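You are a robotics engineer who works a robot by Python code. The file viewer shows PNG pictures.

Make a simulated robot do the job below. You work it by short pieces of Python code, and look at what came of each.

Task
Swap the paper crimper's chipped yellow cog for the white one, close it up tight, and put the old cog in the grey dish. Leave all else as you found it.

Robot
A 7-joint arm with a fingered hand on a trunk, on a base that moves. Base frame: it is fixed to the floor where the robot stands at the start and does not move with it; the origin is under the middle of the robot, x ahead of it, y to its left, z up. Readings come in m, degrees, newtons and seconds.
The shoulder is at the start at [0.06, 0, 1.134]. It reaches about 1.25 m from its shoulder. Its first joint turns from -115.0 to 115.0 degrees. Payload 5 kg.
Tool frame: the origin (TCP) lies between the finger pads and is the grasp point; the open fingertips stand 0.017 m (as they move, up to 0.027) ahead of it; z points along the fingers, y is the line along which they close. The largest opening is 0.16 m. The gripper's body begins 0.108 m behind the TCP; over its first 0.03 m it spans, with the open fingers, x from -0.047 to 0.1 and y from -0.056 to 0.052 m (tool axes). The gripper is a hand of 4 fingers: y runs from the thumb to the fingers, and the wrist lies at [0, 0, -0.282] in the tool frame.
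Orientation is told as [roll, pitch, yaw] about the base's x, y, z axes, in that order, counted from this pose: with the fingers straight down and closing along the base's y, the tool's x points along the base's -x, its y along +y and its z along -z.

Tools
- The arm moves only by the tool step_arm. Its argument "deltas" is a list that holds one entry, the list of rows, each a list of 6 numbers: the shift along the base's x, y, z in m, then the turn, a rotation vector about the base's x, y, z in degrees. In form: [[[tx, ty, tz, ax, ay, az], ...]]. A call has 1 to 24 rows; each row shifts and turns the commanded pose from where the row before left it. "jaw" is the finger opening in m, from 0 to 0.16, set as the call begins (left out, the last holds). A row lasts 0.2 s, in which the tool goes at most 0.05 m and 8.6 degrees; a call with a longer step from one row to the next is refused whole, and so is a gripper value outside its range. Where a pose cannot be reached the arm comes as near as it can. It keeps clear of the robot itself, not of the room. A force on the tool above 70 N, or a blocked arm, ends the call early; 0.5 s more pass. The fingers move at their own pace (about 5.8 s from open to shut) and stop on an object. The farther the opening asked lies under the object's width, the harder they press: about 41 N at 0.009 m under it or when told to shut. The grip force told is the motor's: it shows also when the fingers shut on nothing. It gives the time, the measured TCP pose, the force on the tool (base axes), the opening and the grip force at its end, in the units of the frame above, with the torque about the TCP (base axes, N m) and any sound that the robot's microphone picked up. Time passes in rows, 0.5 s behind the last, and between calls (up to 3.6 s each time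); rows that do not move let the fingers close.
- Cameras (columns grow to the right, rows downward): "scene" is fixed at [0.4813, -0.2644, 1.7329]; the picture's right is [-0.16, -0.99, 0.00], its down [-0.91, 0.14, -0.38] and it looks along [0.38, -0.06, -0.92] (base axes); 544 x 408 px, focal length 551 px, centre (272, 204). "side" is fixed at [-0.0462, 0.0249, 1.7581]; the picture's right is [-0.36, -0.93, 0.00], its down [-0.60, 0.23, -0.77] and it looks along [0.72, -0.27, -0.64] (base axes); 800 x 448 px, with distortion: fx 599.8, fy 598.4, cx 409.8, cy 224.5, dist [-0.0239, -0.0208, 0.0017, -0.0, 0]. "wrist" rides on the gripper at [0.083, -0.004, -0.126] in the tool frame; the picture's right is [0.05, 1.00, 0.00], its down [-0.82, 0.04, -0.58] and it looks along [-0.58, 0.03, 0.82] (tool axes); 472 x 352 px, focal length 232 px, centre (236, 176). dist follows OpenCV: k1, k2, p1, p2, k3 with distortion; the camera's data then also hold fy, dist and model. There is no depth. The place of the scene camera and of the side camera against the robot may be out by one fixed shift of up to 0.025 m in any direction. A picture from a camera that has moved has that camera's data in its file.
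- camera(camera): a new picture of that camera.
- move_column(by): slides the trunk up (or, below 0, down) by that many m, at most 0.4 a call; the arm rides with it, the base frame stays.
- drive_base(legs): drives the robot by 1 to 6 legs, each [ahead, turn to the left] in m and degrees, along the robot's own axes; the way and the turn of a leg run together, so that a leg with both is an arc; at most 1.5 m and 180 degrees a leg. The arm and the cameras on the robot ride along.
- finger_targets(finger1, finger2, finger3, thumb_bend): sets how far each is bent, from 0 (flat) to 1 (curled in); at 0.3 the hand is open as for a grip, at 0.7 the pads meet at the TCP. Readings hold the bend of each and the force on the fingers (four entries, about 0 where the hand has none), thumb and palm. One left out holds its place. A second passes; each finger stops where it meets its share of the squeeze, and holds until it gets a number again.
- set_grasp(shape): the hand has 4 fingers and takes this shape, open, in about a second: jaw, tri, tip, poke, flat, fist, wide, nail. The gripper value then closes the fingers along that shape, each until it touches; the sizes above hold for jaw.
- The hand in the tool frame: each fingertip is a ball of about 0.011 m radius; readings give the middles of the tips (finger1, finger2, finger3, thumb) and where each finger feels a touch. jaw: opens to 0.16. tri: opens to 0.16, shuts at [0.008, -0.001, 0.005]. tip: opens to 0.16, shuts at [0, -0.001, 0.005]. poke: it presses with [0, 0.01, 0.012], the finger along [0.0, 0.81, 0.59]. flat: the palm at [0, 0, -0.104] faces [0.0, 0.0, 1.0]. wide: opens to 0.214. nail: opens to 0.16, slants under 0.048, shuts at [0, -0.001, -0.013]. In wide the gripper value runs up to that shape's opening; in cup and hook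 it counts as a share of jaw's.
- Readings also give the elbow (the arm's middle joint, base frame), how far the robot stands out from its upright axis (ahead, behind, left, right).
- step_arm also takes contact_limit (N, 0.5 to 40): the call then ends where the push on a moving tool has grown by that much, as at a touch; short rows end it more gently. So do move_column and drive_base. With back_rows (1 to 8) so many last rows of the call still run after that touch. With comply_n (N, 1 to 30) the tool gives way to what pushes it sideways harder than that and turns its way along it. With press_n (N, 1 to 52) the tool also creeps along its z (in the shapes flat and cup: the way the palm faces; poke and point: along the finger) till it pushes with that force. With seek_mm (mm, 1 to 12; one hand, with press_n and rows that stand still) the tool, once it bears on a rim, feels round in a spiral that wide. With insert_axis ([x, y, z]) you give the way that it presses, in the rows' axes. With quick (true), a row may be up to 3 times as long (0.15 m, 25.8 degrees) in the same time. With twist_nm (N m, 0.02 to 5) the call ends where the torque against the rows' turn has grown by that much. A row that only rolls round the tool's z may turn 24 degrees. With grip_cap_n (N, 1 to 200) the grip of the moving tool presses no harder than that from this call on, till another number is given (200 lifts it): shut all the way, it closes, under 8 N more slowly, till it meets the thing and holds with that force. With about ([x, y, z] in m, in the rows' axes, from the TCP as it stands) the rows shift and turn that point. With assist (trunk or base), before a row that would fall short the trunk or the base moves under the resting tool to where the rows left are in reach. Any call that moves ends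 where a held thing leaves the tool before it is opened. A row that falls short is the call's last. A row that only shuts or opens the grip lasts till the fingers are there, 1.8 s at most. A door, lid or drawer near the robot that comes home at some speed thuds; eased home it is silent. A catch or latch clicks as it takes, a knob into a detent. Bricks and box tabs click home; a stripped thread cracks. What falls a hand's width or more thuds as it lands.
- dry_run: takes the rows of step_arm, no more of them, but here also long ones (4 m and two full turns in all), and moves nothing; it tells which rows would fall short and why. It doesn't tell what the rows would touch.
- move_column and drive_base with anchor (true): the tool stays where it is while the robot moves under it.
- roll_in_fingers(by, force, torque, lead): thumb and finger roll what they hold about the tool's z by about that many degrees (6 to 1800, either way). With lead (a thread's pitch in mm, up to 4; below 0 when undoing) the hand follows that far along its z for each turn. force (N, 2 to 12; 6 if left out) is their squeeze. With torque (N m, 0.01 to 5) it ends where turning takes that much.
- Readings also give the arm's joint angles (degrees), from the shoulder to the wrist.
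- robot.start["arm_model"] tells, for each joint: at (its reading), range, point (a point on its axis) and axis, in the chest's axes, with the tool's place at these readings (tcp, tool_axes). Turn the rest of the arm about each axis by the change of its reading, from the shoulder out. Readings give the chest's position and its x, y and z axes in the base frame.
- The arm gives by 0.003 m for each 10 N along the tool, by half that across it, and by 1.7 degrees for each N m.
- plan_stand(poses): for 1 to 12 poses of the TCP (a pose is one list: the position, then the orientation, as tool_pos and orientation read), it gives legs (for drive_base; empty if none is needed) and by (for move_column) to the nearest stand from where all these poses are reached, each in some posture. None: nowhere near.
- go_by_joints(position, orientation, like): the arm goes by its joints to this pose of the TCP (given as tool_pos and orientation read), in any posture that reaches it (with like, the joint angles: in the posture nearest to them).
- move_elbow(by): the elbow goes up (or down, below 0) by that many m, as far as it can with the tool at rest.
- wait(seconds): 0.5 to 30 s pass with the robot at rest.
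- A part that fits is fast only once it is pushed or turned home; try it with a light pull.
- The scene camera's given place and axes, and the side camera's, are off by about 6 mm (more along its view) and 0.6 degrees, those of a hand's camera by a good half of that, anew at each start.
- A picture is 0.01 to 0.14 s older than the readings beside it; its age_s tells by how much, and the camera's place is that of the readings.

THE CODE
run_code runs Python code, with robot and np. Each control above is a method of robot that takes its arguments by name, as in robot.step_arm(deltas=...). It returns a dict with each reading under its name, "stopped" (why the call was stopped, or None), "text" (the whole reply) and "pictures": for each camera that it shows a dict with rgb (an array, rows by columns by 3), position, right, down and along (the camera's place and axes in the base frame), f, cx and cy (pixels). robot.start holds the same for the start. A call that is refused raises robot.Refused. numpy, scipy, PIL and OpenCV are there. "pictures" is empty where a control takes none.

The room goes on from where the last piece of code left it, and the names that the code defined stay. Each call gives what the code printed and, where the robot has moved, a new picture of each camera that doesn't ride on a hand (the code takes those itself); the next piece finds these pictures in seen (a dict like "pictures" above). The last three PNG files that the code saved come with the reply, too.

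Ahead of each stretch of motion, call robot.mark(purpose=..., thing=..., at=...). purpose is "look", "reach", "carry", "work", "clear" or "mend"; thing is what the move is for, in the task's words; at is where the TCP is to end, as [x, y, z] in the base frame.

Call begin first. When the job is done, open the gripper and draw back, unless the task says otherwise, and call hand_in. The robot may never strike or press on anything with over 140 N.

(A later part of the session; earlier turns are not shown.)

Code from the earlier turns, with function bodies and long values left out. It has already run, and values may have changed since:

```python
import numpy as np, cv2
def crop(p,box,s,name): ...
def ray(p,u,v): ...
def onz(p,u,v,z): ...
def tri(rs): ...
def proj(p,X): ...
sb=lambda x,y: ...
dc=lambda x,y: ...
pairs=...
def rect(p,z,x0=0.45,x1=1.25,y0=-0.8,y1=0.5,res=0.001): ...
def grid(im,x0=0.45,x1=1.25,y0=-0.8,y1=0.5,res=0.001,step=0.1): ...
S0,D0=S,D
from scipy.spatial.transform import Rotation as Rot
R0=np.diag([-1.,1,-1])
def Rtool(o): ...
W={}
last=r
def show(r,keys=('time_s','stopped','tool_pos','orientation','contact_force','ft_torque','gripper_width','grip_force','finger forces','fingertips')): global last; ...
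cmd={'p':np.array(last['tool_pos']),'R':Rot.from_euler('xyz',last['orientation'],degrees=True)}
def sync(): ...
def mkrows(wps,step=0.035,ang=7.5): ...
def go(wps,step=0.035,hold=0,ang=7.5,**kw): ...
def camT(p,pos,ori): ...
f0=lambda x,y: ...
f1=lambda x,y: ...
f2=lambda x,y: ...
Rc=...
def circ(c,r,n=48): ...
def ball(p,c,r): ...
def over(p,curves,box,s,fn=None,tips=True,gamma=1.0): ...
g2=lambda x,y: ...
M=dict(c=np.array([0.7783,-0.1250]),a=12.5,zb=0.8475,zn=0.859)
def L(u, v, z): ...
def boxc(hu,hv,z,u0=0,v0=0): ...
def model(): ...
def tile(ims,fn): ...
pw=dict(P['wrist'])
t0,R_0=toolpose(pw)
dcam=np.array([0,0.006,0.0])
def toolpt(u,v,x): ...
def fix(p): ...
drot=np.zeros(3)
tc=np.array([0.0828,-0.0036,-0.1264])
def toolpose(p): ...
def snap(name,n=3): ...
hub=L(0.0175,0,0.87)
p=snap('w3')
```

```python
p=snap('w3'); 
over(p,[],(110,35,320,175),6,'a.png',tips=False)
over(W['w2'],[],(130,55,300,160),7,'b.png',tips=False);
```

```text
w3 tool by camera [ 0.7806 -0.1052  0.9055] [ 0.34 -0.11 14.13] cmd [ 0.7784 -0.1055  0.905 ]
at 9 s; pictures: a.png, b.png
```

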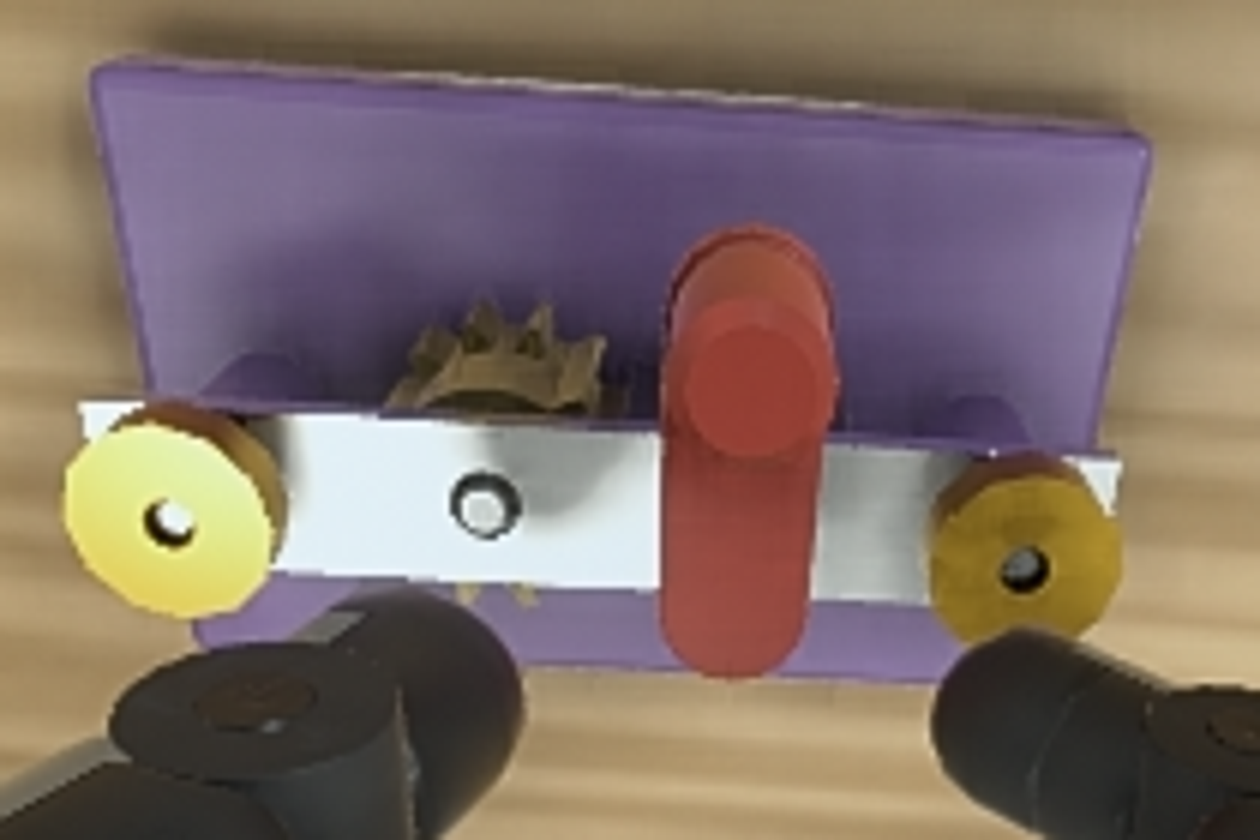

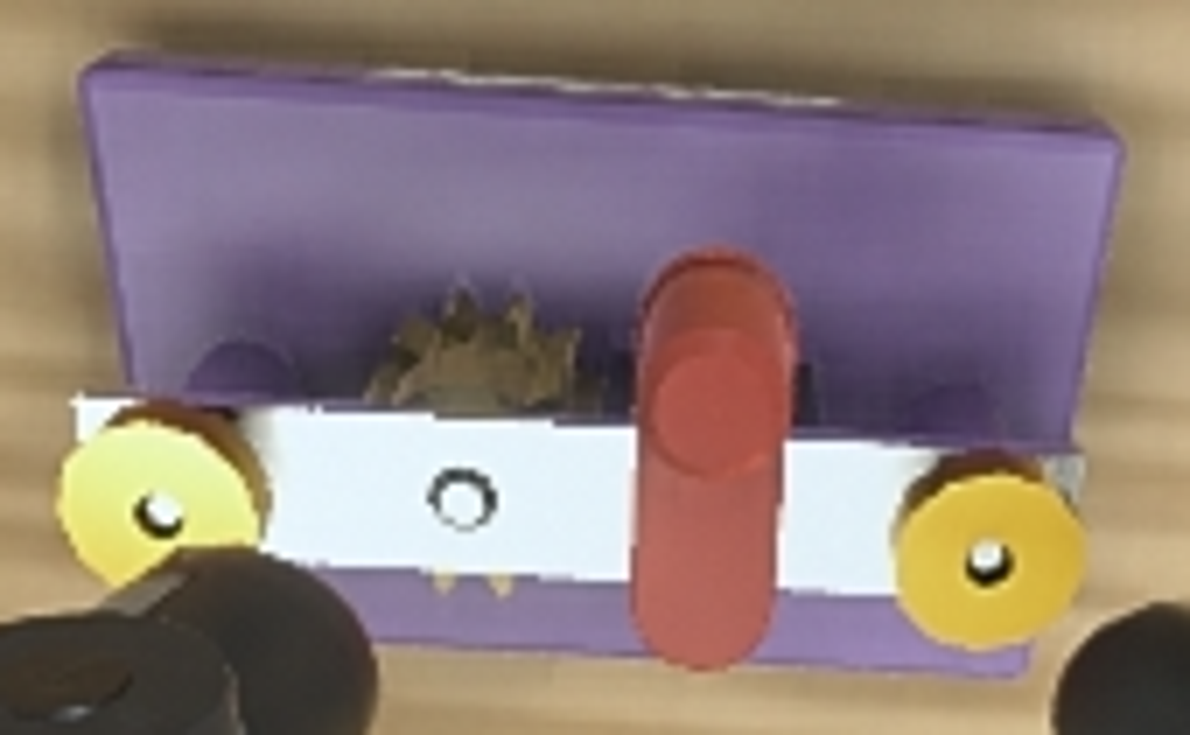

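```python
from scipy.optimize import least_squares
def px(x0,y0,s,d): return {k:(x0+v[0]/s,y0+v[1]/s) for k,v in d.items()}
OBS={'w3':px(110,35,6,dict(nR=(169,522),nL=(1024,569),h=(486,506),bFR=(79,401),bFL=(1122,460),k=(752,391),FR=(90,75),FL=(1153,143),he=(733,681))),
'w2':px(130,55,7,dict(nR=(159,514),nL=(989,563),h=(462,499),bFR=(73,398),bFL=(1085,455),k=(712,412),FR=(79,75),FL=(1126,143),BL=(1028,680),he=(702,671))),
'w1':px(200,100,8,dict(nR=(214,588),nL=(978,628),h=(479,556),bFR=(127,474),FR=(110,158),FL=(1088,212),BR=(106,634),k=(850,578),he=(730,743))),
'w0':px(260,170,8,dict(nR=(341,559),h=(524,534),FR=(252,187),BR=(133,499),s=(692,556)))}
G=dict(cx=0.7825,cy=-0.1235,a=13.5,zb=0.851,zn=0.862,un=0.056,up=0.0172,bl=0.068,bw=0.011,zk=0.9,vk=-0.032,uk=0.0172,z0=0.81,Bl=0.076,Bw=0.045,zh=0.879)
def pts(g):
    a=np.radians(g['a']);f=lambda u,v,z:np.array([g['cx']-u*np.sin(a)+v*np.cos(a),g['cy']+u*np.cos(a)+v*np.sin(a),z])
    return dict(nR=f(-g['un'],0,g['zn']),nL=f(g['un'],0,g['zn']),h=f(-g['up'],0,g['zb']),s=f(g['up'],0,g['zb']),
      bFR=f(-g['bl'],-g['bw'],g['zb']),bFL=f(g['bl'],-g['bw'],g['zb']),bBR=f(-g['bl'],g['bw'],g['zb']),bBL=f(g['bl'],g['bw'],g['zb']),k=f(g['uk'],g['vk'],g['zk']),
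      FR=f(-g['Bl'],-g['Bw'],g['z0']),FL=f(g['Bl'],-g['Bw'],g['z0']),BR=f(-g['Bl'],g['Bw'],g['z0']),BL=f(g['Bl'],g['Bw'],g['z0']),he=f(g['up'],0.009,g['zh']))
def moved(p,d):
    q=dict(p); R=Rot.from_rotvec(d[3:6]).as_matrix()
    q['position']=p['position']+d[:3]
    for k in('right','down','along'): q[k]=R@p[k]
    if 'C0' in p: q['C0']=R@p['C0']; q['pos0']=q['position']+R@(p['pos0']-p['position'])
    return q
def BA():
    ks=list(G);vs=list(OBS)
    def res(x):
        g=dict(zip(ks,x));Pt=pts(g);o=[]
        for i,v in enumerate(vs):
            d=x[len(ks)+6*i:][:6];q=moved(W[v],d)
            for n,uv in OBS[v].items(): o+=list((proj(q,Pt[n])-uv)/(0.7 if n in('FR','FL','BR','BL','s','he') else 0.3))
            o+=list(d[:3]/0.001)+list(d[3:]/0.003)
        return np.array(o)
    s=least_squares(res,np.r_[list(G.values()),np.zeros(6*len(vs))],x_scale='jac')
    G.update(dict(zip(ks,s.x))); print({k:round(float(v),4) for k,v in G.items()},s.cost)
    return {v:s.x[len(ks)+6*i:][:6] for i,v in enumerate(vs)}
E=BA()
for v in E: print(v,E[v][:3],np.degrees(E[v][3:]),toolpose(moved(W[v],E[v]))[0],W[v]['tool_pos'])
M.update(c=np.array([G['cx'],G['cy']]),a=G['a'],zb=G['zb'],zn=G['zn'])
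def cyl(u,v,z0,z1,r): return [circ(L(u,v,z0),r),circ(L(u,v,z1),r)]
def model(): return [boxc(G['Bl'],G['Bw'],G['z0']),boxc(G['Bl'],G['Bw'],G['z0']-0.014),boxc(G['bl'],G['bw'],G['zb'])]+cyl(G['un'],0,G['zb'],G['zn'],0.013)+cyl(-G['un'],0,G['zb'],G['zn'],0.013)+cyl(G['up'],0,G['zh']-0.014,G['zh'],0.009)+cyl(G['uk'],G['vk'],G['zh'],G['zk'],0.008)+[circ(L(-G['up'],0,G['z0']),0.02)]
over(moved(W['w0'],E['w0']),model(),(270,175,370,265),10,'a.png',tips=False);over(moved(W['w1'],E['w1']),model(),(200,100,350,210),8,'b.png',tips=False);over(moved(W['w3'],E['w3']),model(),(110,35,320,175),6,'c.png',tips=False);
print(L(G['up'],0,G['zh']))
```

```text
{'cx': 0.7816, 'cy': -0.1241, 'a': 13.6524, 'zb': 0.853, 'zn': 0.8643, 'un': 0.0553, 'up': 0.0168, 'bl': 0.0684, 'bw': 0.0113, 'zk': 0.9064, 'vk': -0.0342, 'uk': 0.0174, 'z0': 0.8155, 'Bl': 0.0745, 'Bw': 0.044, 'zh': 0.8825} 11.581049354244122
w3 [ 0.0004  0.0007 -0.0006] [ 0.0552 -0.034   0.0071] [ 0.7811 -0.1043  0.905 ] [ 0.7806 -0.1042  0.9032]
w2 [-0.0002 -0.0011 -0.0002] [-0.0787 -0.0494 -0.0853] [ 0.7622 -0.1072  0.9356] [ 0.7612 -0.1071  0.9351]
w1 [-0.0001  0.0002  0.0009] [0.1274 0.1033 0.0973] [ 0.7233 -0.1891  0.9521] [ 0.7227 -0.1892  0.9507]
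w0 [-0.0001  0.0001 -0.    ] [0.0173 0.0251 0.0001] [ 0.658  -0.3417  0.9548] [ 0.658  -0.3426  0.9519]
[ 0.7776 -0.1077  0.8825]
at 9 s; pictures: a.png, b.png, c.png
```

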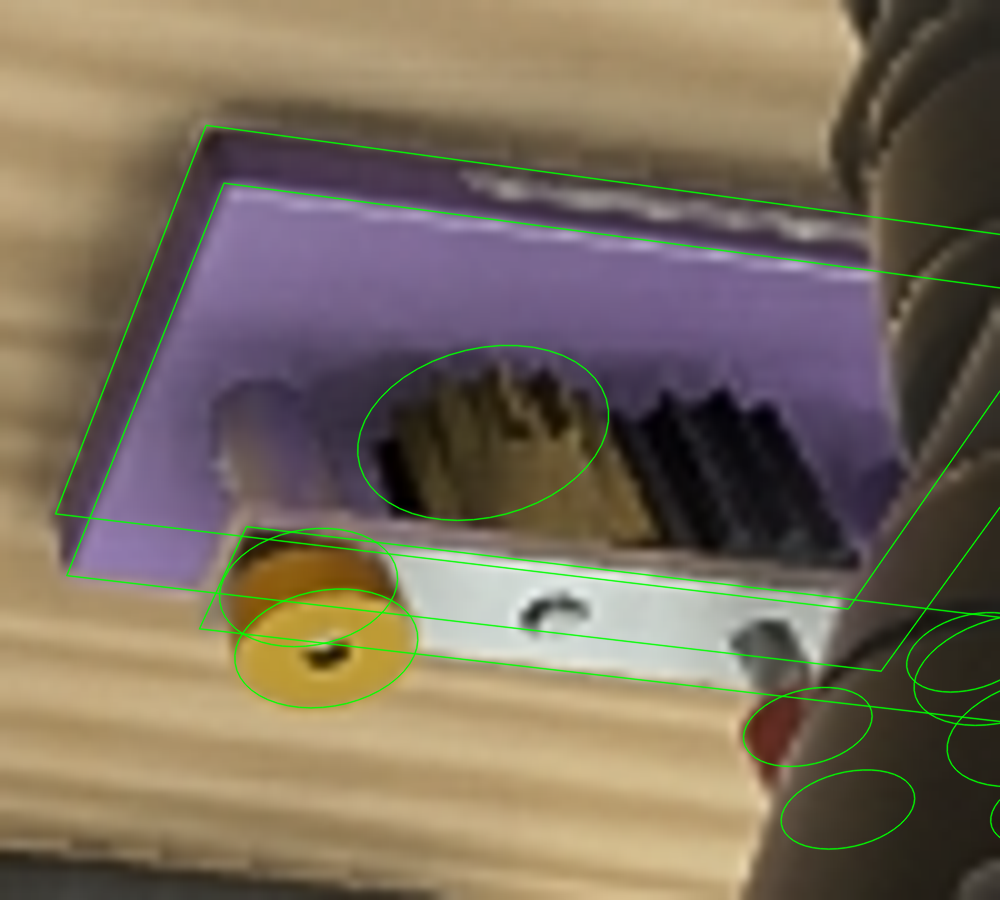

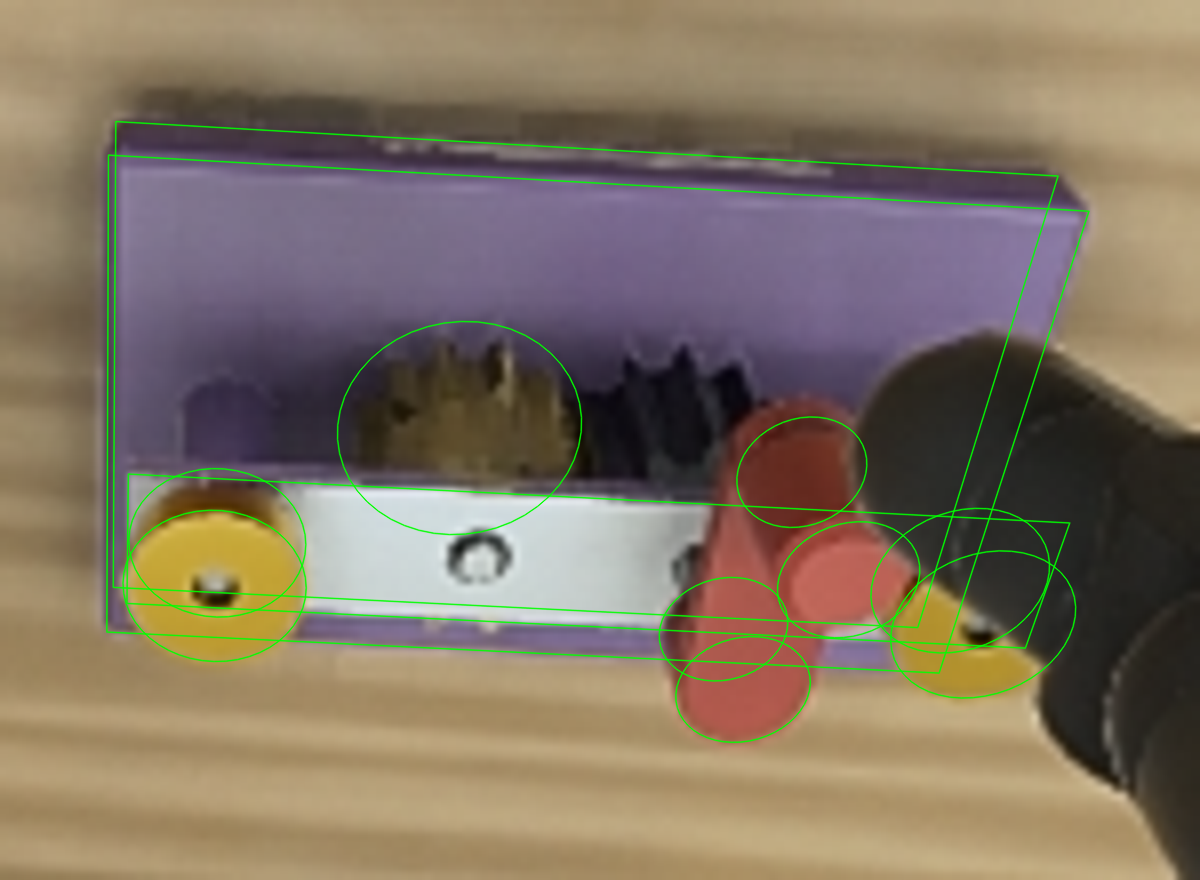

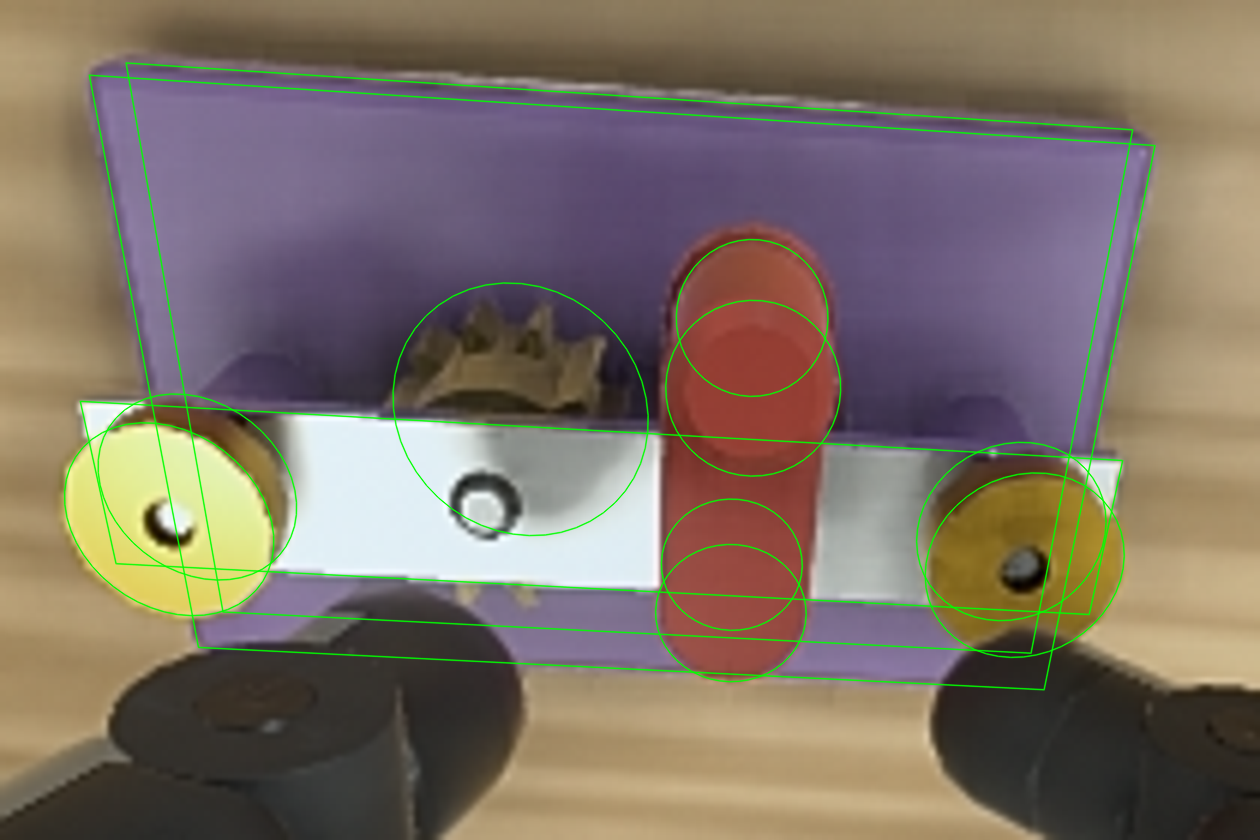

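```python
def settrue(q):
    t,R=toolpose(q); cmd['p']=t; cmd['R']=Rot.from_matrix(R@R0)
settrue(moved(W['w3'],E['w3']))
tg=L(G['up']+0.0005,-0.0007,0.882); print(tg)
robot.mark(purpose="reach",thing="paper crimper's crank",at=list(tg))
r=go([(tg,14.3)],step=0.006,contact_limit=5)
p=snap('w4'); over(p,model(),(90,15,370,215),4.5,'a.png');
```

```text
[ 0.7768 -0.1074  0.882 ]
time_s: 10.5 | tool_pos: [0.7775, -0.1074, 0.8852] | orientation: [0.1, 0.2, 14.6] | contact_force: [0.2, -0.9, 1.6] | ft_torque: [0.06, 0.02, 0.01] | gripper_width: 0.0402 | grip_force: 0.1 | finger forces: [0.0, 1.8, 0.1, 0.1, 0.0, 0.0] | fingertips: [[0.0297, 0.1248, -0.0149], [-0.0001, 0.0301, 0.0059], [-0.0297, 0.1257, -0.0147], [0.0001, -0.0328, 0.0038]] | touch: [-, [-0.002, 0.0286, 0.0193], -, -] | joints allow a turn about the tool's z of: [340.0, -100.0] | stopped in row 4: the force on the tool changed by as much as was asked; the commanded pose now lies on the row's line, as far along as the tool got
w4 tool by camera [ 0.7786 -0.1072  0.8854] [-0.09  0.23 14.53] cmd [ 0.7775 -0.1074  0.8852]
at 11 s; pictures: scene, side, a.png
```

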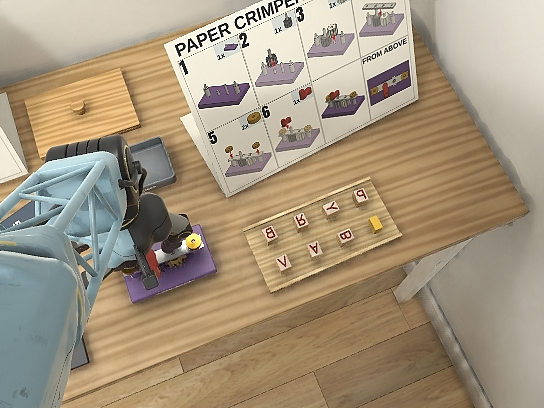

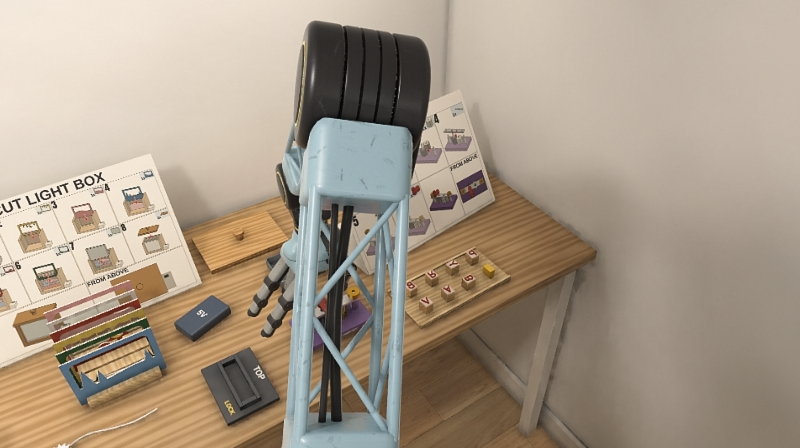

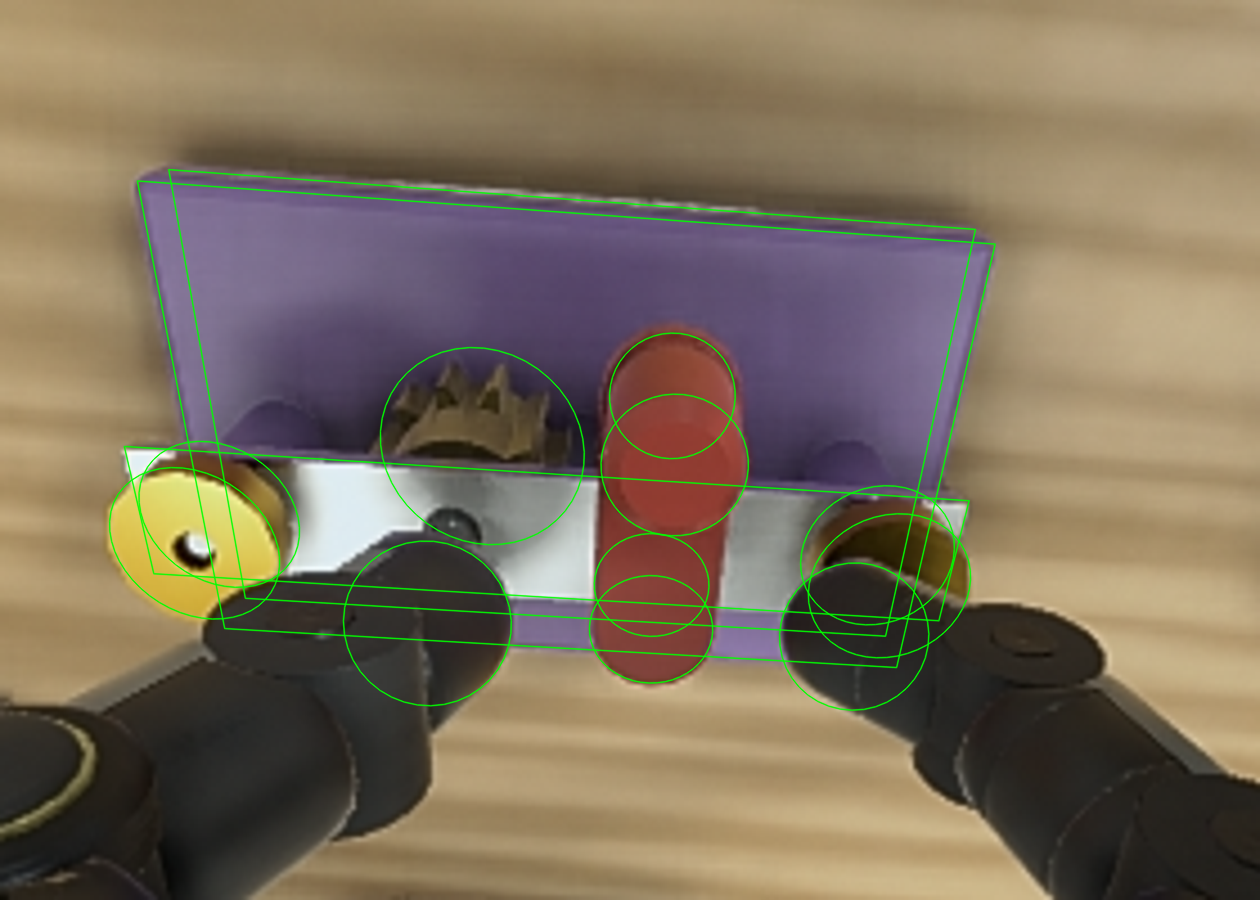

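```python
r=go([(cmd['p']+[-0.0008,-0.0002,0],None)],jaw=0.0,grip_cap_n=12,hold=6)
p=snap('w5'); over(p,model(),(90,15,370,215),4.5,'a.png');
```

```text
time_s: 13.3 | tool_pos: [0.7757, -0.1087, 0.8847] | orientation: [0.0, 0.3, 14.6] | contact_force: [0.3, -0.8, -0.7] | mean force: [0.15, 0.35, -0.16] | ft_torque: [-0.01, 0.02, -0.01] | gripper_width: 0.0146 | grip_force: 11.9 | finger forces: [0.0, 10.5, 0.1, 0.1, 10.3, 0.0] | fingertips: [[0.0299, 0.0965, 0.0042], [-0.0002, 0.0166, 0.0059], [-0.0297, 0.0959, 0.0042], [-0.0006, -0.0203, 0.0049]] | touch: [-, [-0.0004, 0.0084, 0.0051], -, [0.0005, -0.009, 0.0033]] | joints allow a turn about the tool's z of: [340.0, -100.0]
w5 tool by camera [ 0.7766 -0.1075  0.8856] [-0.08  0.24 14.6 ] cmd [ 0.7767 -0.1076  0.8852]
at 13 s; pictures: scene, side, a.png
```

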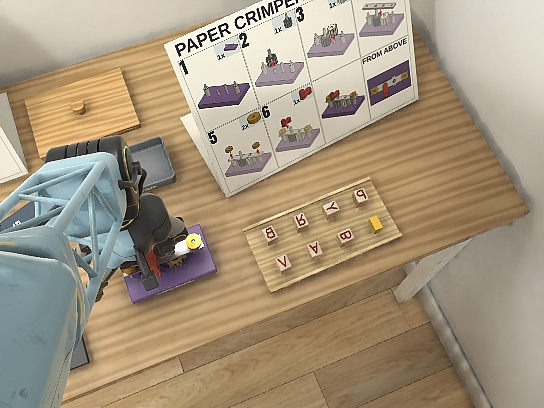

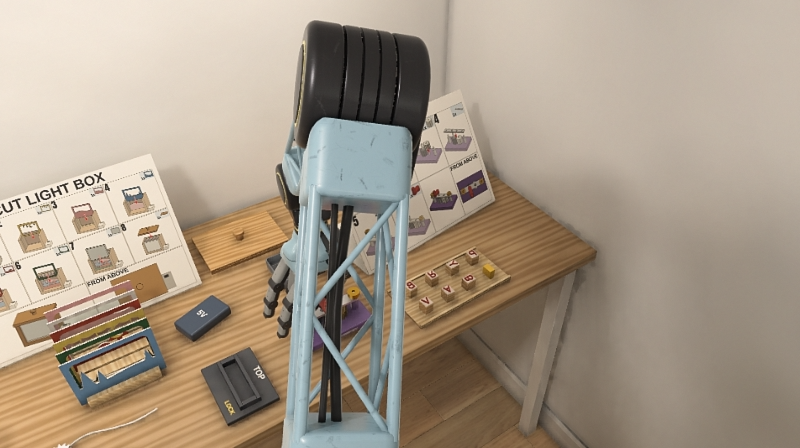

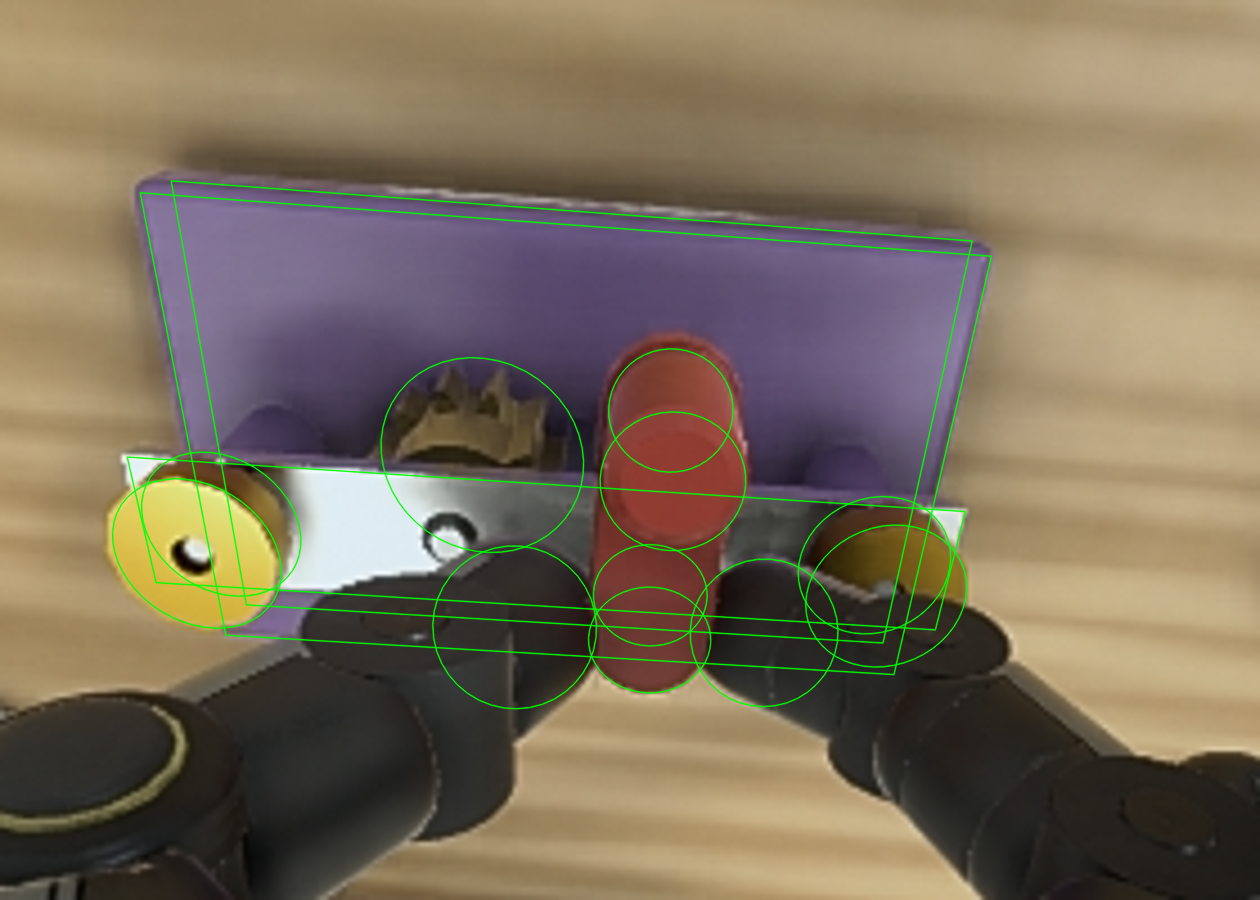

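```python
robot.mark(purpose="work",thing="paper crimper's crank",at=list(cmd['p']+[0,0,0.022]))
r=go([(cmd['p']+[0,0,0.006],None)],step=0.002,contact_limit=15)
p=snap('w6'); over(p,model(),(90,15,370,215),4.5,'a.png');
```

```text
time_s: 14.4 | tool_pos: [0.7765, -0.1056, 0.8899] | orientation: [0.0, 0.2, 14.6] | contact_force: [-0.3, -0.7, 0.0] | ft_torque: [0.0, -0.06, 0.0] | gripper_width: 0.0141 | grip_force: 12.2 | finger forces: [0.0, 10.2, 0.0, 0.0, 10.4, 0.0] | fingertips: [[0.0299, 0.0965, 0.0042], [-0.0002, 0.0166, 0.0059], [-0.0297, 0.0959, 0.0042], [-0.0006, -0.0203, 0.0049]] | touch: [-, [0.0011, 0.0081, 0.0063], -, [0.0, -0.0102, 0.0044]] | joints allow a turn about the tool's z of: [340.0, -100.0] | heard: pop
w6 tool by camera [ 0.777  -0.1045  0.8904] [-0.11  0.11 14.6 ] cmd [ 0.7767 -0.1076  0.8912]
at 14 s; pictures: scene, side, a.png
```

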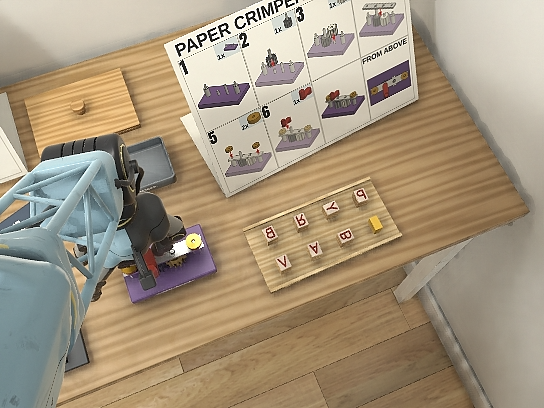

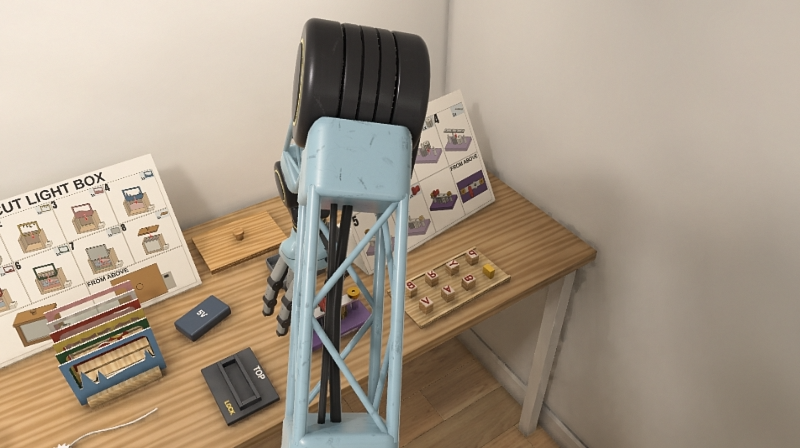

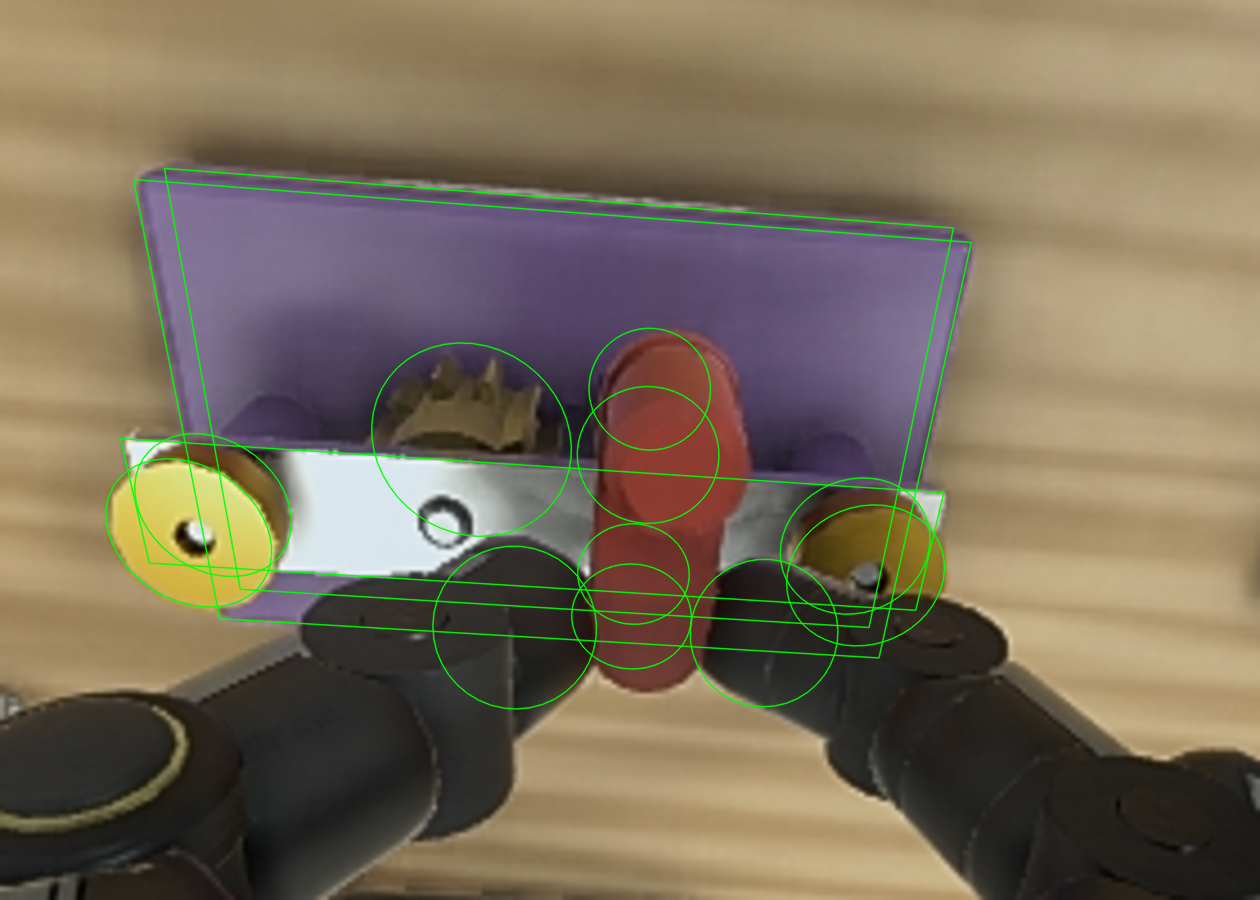

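```python
def show(r):
    global last; last=r
    skip=('elbow','trunk travel','robot x','stands out','chest','shape','bend')
    print(' | '.join(l for l in r['text'].split('\n') if not l.startswith(skip)))
print(last['joint angles'])
crank_spot=L(-0.01,-0.082,0.822)
robot.mark(purpose="carry",thing="paper crimper's crank",at=list(crank_spot))
r=go([(cmd['p']+[0,-0.0015,0.015],None,0.005),(L(0.005,-0.04,0.905),None,0.02)])
p=snap('w7'); over(p,[],(90,60,370,260),4.5,'a.png',tips=False);
```

```text
[47.5, 39.7, 20.3, 102.7, -19.9, 41.3, -100.6]
time_s: 16.2 | tool_pos: [0.74, -0.1278, 0.9057] | orientation: [0.0, 0.1, 14.6] | contact_force: [0.7, -0.1, -0.2] | ft_torque: [0.01, -0.06, -0.01] | gripper_width: 0.0141 | grip_force: 12.0 | finger forces: [0.0, 10.4, 0.1, 0.1, 10.2, 0.0] | fingertips: [[0.0299, 0.0965, 0.0042], [-0.0002, 0.0166, 0.0059], [-0.0297, 0.0959, 0.0042], [-0.0006, -0.0203, 0.0049]] | touch: [-, [0.0001, 0.0082, 0.0057], -, [0.0013, -0.0103, 0.0044]] | joint angles: [51.1, 36.0, 21.0, 107.5, -19.3, 40.1, -103.2] | joints allow a turn about the tool's z of: [340.0, -100.0]
w7 tool by camera [ 0.7396 -0.1276  0.9069] [-0.03  0.05 14.63] cmd [ 0.7416 -0.1287  0.905 ]
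at 16 s; pictures: scene, side, a.png
```

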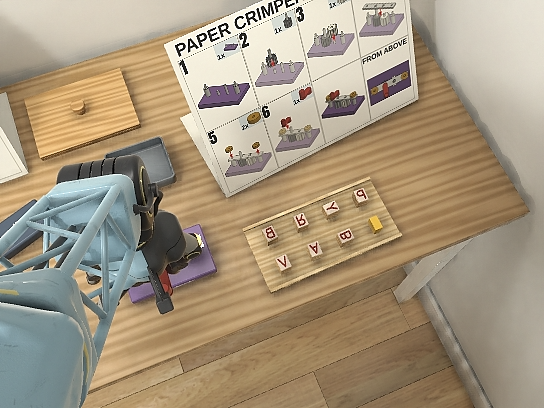

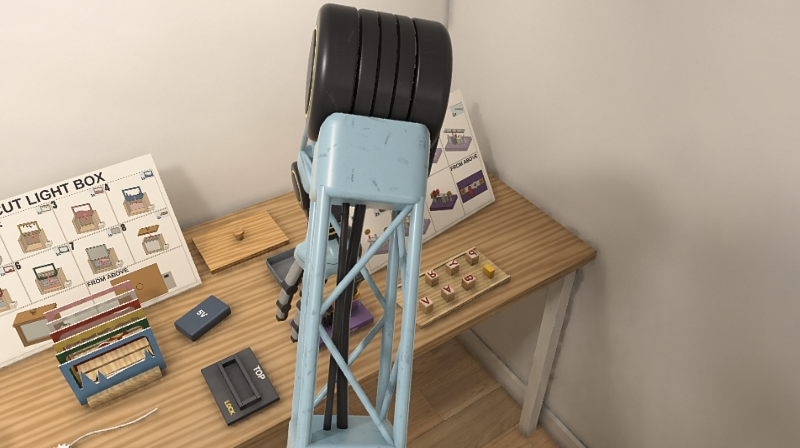

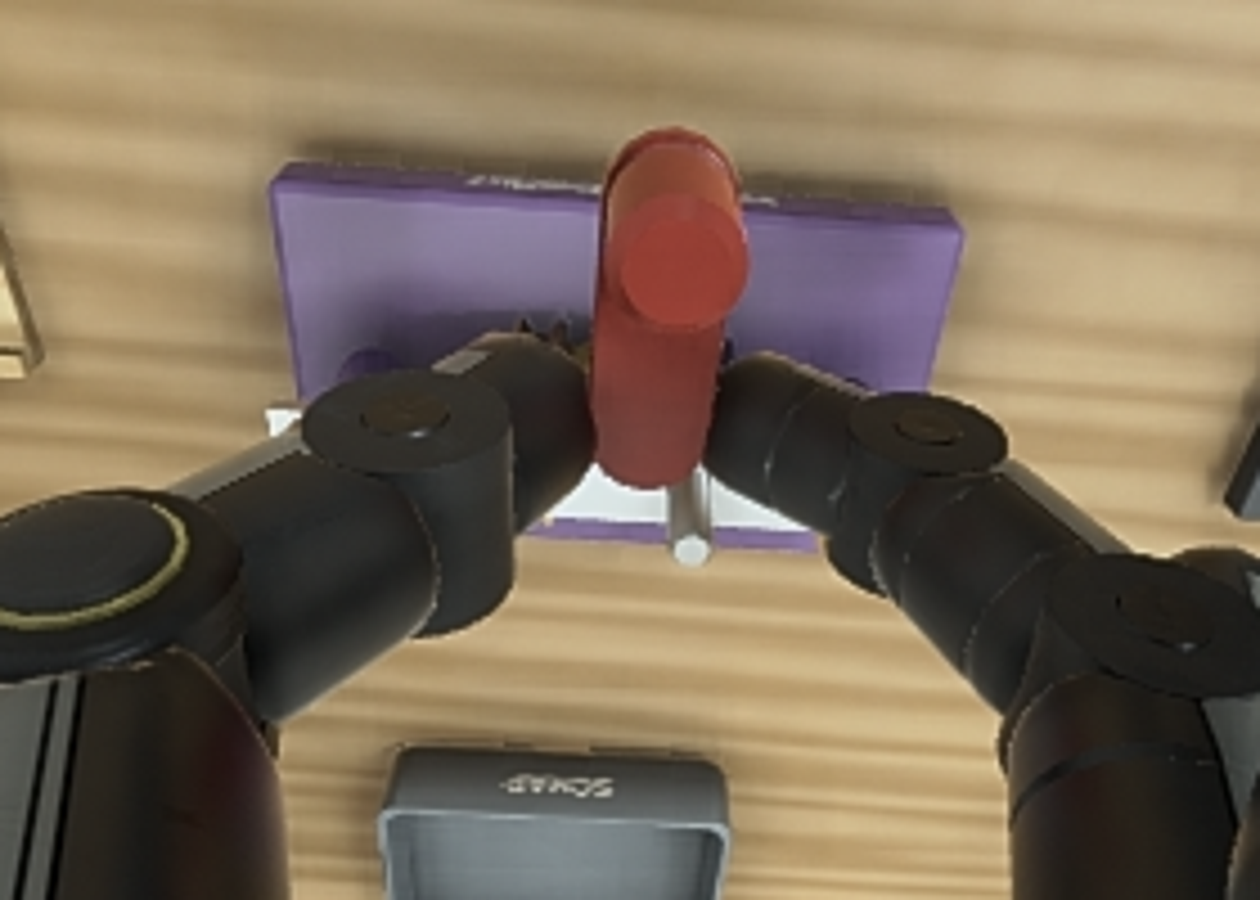

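```python
r=go([(L(-0.005,-0.075,0.88),[1.5,-5,14]),(L(-0.01,-0.082,0.832),[3,-10,14])],step=0.025)
r=go([(L(-0.01,-0.082,0.814),None)],step=0.002,contact_limit=2.5)
p=snap('w8'); over(p,[],(90,30,370,230),4.5,'a.png',tips=False);
```

```text
time_s: 17.4 | tool_pos: [0.7028, -0.1533, 0.8328] | orientation: [2.6, -10.1, 13.7] | contact_force: [-0.5, -0.5, -0.6] | ft_torque: [0.0, -0.02, 0.02] | gripper_width: 0.0141 | grip_force: 12.1 | finger forces: [0.0, 10.3, 0.1, 0.1, 10.1, 0.0] | fingertips: [[0.0299, 0.0965, 0.0042], [-0.0002, 0.0166, 0.0059], [-0.0297, 0.0959, 0.0042], [-0.0006, -0.0203, 0.0049]] | touch: [-, [0.0004, 0.0075, 0.007], -, [0.0012, -0.0102, 0.0039]] | joint angles: [60.8, 39.3, 23.1, 117.5, -18.8, 19.9, -109.6] | joints allow a turn about the tool's z of: [360.0, -100.0]
time_s: 19.4 | tool_pos: [0.7029, -0.1528, 0.8205] | orientation: [2.6, -10.1, 13.7] | contact_force: [-0.5, -0.3, 0.2] | ft_torque: [-0.02, 0.03, -0.02] | gripper_width: 0.0143 | grip_force: 12.2 | finger forces: [0.1, 11.0, 0.1, 0.1, 12.0, 0.1] | fingertips: [[0.0299, 0.0965, 0.0042], [-0.0002, 0.0166, 0.0059], [-0.0297, 0.0959, 0.0042], [0.0004, -0.0193, 0.004]] | touch: [-, [-0.0008, 0.0079, 0.0063], -, [0.0006, -0.0107, 0.0053]] | joint angles: [60.0, 40.6, 22.2, 117.2, -19.4, 18.8, -109.1] | joints allow a turn about the tool's z of: [360.0, -100.0] | stopped in row 7: the force on the tool changed by as much as was asked; the commanded pose now lies on the row's line, as far along as the tool got
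w8 tool by camera [ 0.703  -0.1532  0.8216] [  2.52 -10.08  13.8 ] cmd [ 0.7029 -0.1528  0.8205]
at 19 s; pictures: scene, side, a.png
```

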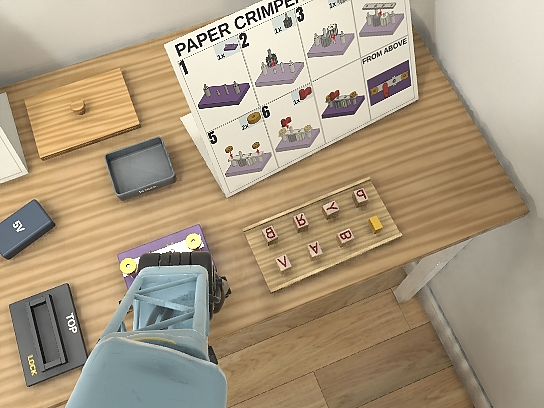

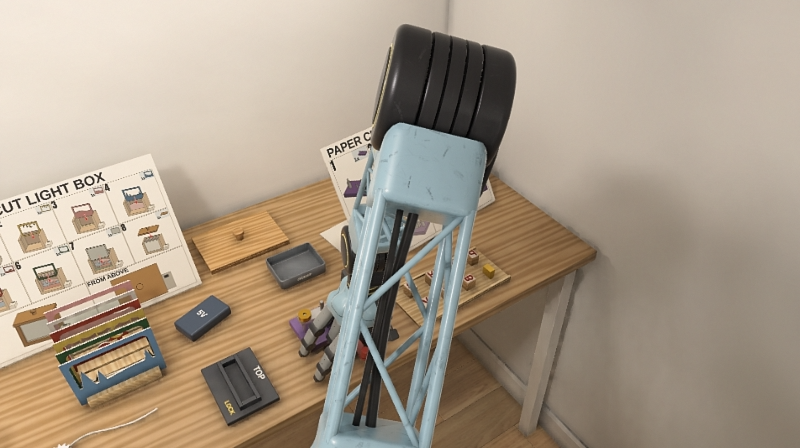

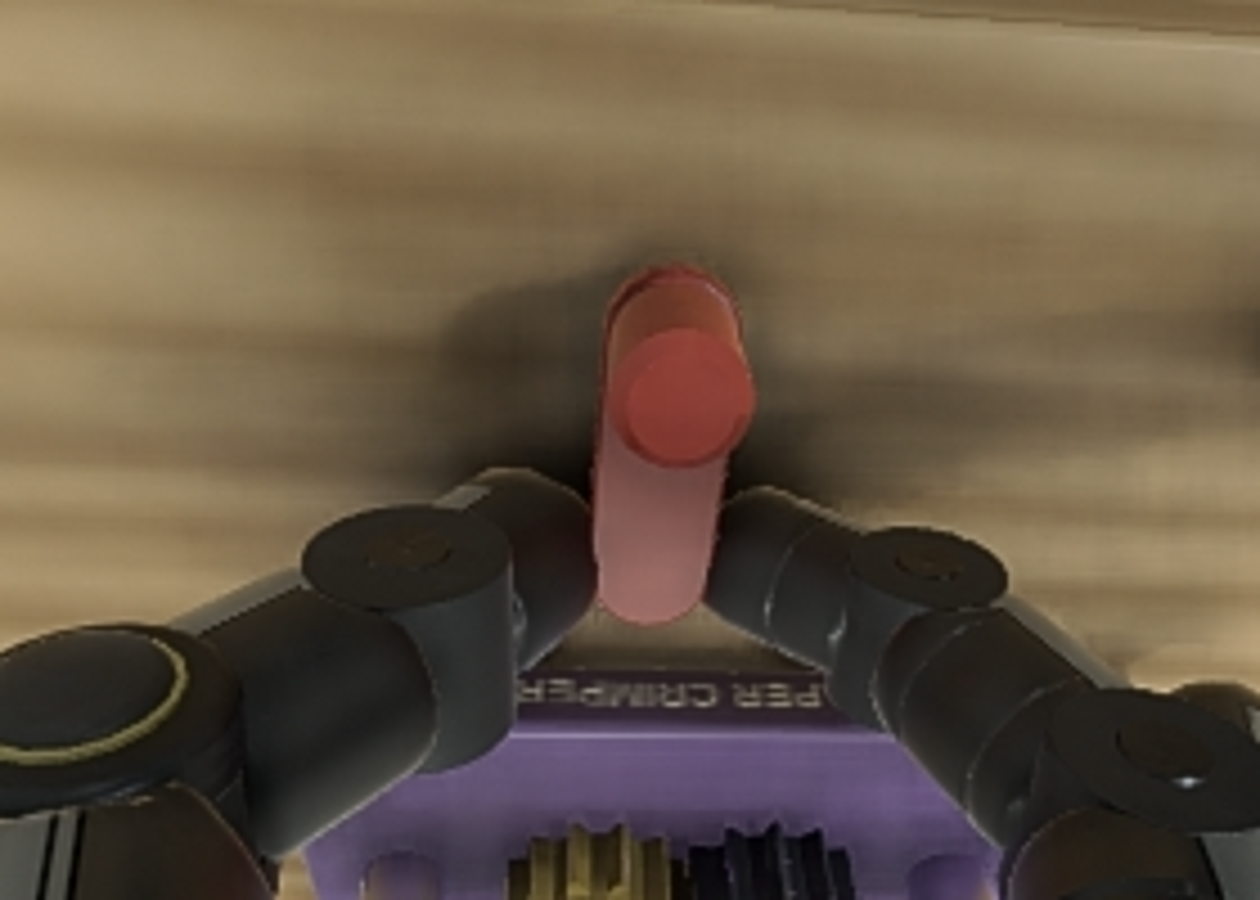

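```python
robot.mark(purpose="clear",thing="paper crimper's crank",at=list(cmd['p']+[0,0,0.06]))
r=go([],jaw=0.036,hold=3)
p=snap('w9'); over(p,[],(90,30,370,230),4.5,'a.png',tips=False);over(p,[],(110,170,350,310),5,'b.png',tips=False);
```

```text
time_s: 21.5 | tool_pos: [0.7032, -0.1548, 0.8208] | orientation: [2.4, -10.1, 13.8] | contact_force: [-0.2, -0.5, 3.6] | mean force: [-0.08, -0.12, 1.63] | ft_torque: [-0.16, -0.03, -0.02] | gripper_width: 0.0384 | grip_force: 0.1 | finger forces: [0.0, 0.1, 0.1, 0.0, 3.6, 0.0] | fingertips: [[0.0302, 0.1221, -0.0128], [-0.0002, 0.0274, 0.0067], [-0.0299, 0.1248, -0.015], [-0.0006, -0.036, 0.0059]] | touch: [-, -, -, [0.0073, -0.0385, 0.0194]] | joint angles: [59.8, 40.4, 22.0, 117.3, -19.5, 18.7, -109.0] | joints allow a turn about the tool's z of: [360.0, -100.0]
w9 tool by camera [ 0.7041 -0.1527  0.8231] [  2.34 -10.14  13.75] cmd [ 0.7029 -0.1528  0.8205]
at 22 s; pictures: scene, side, a.png, b.png
```

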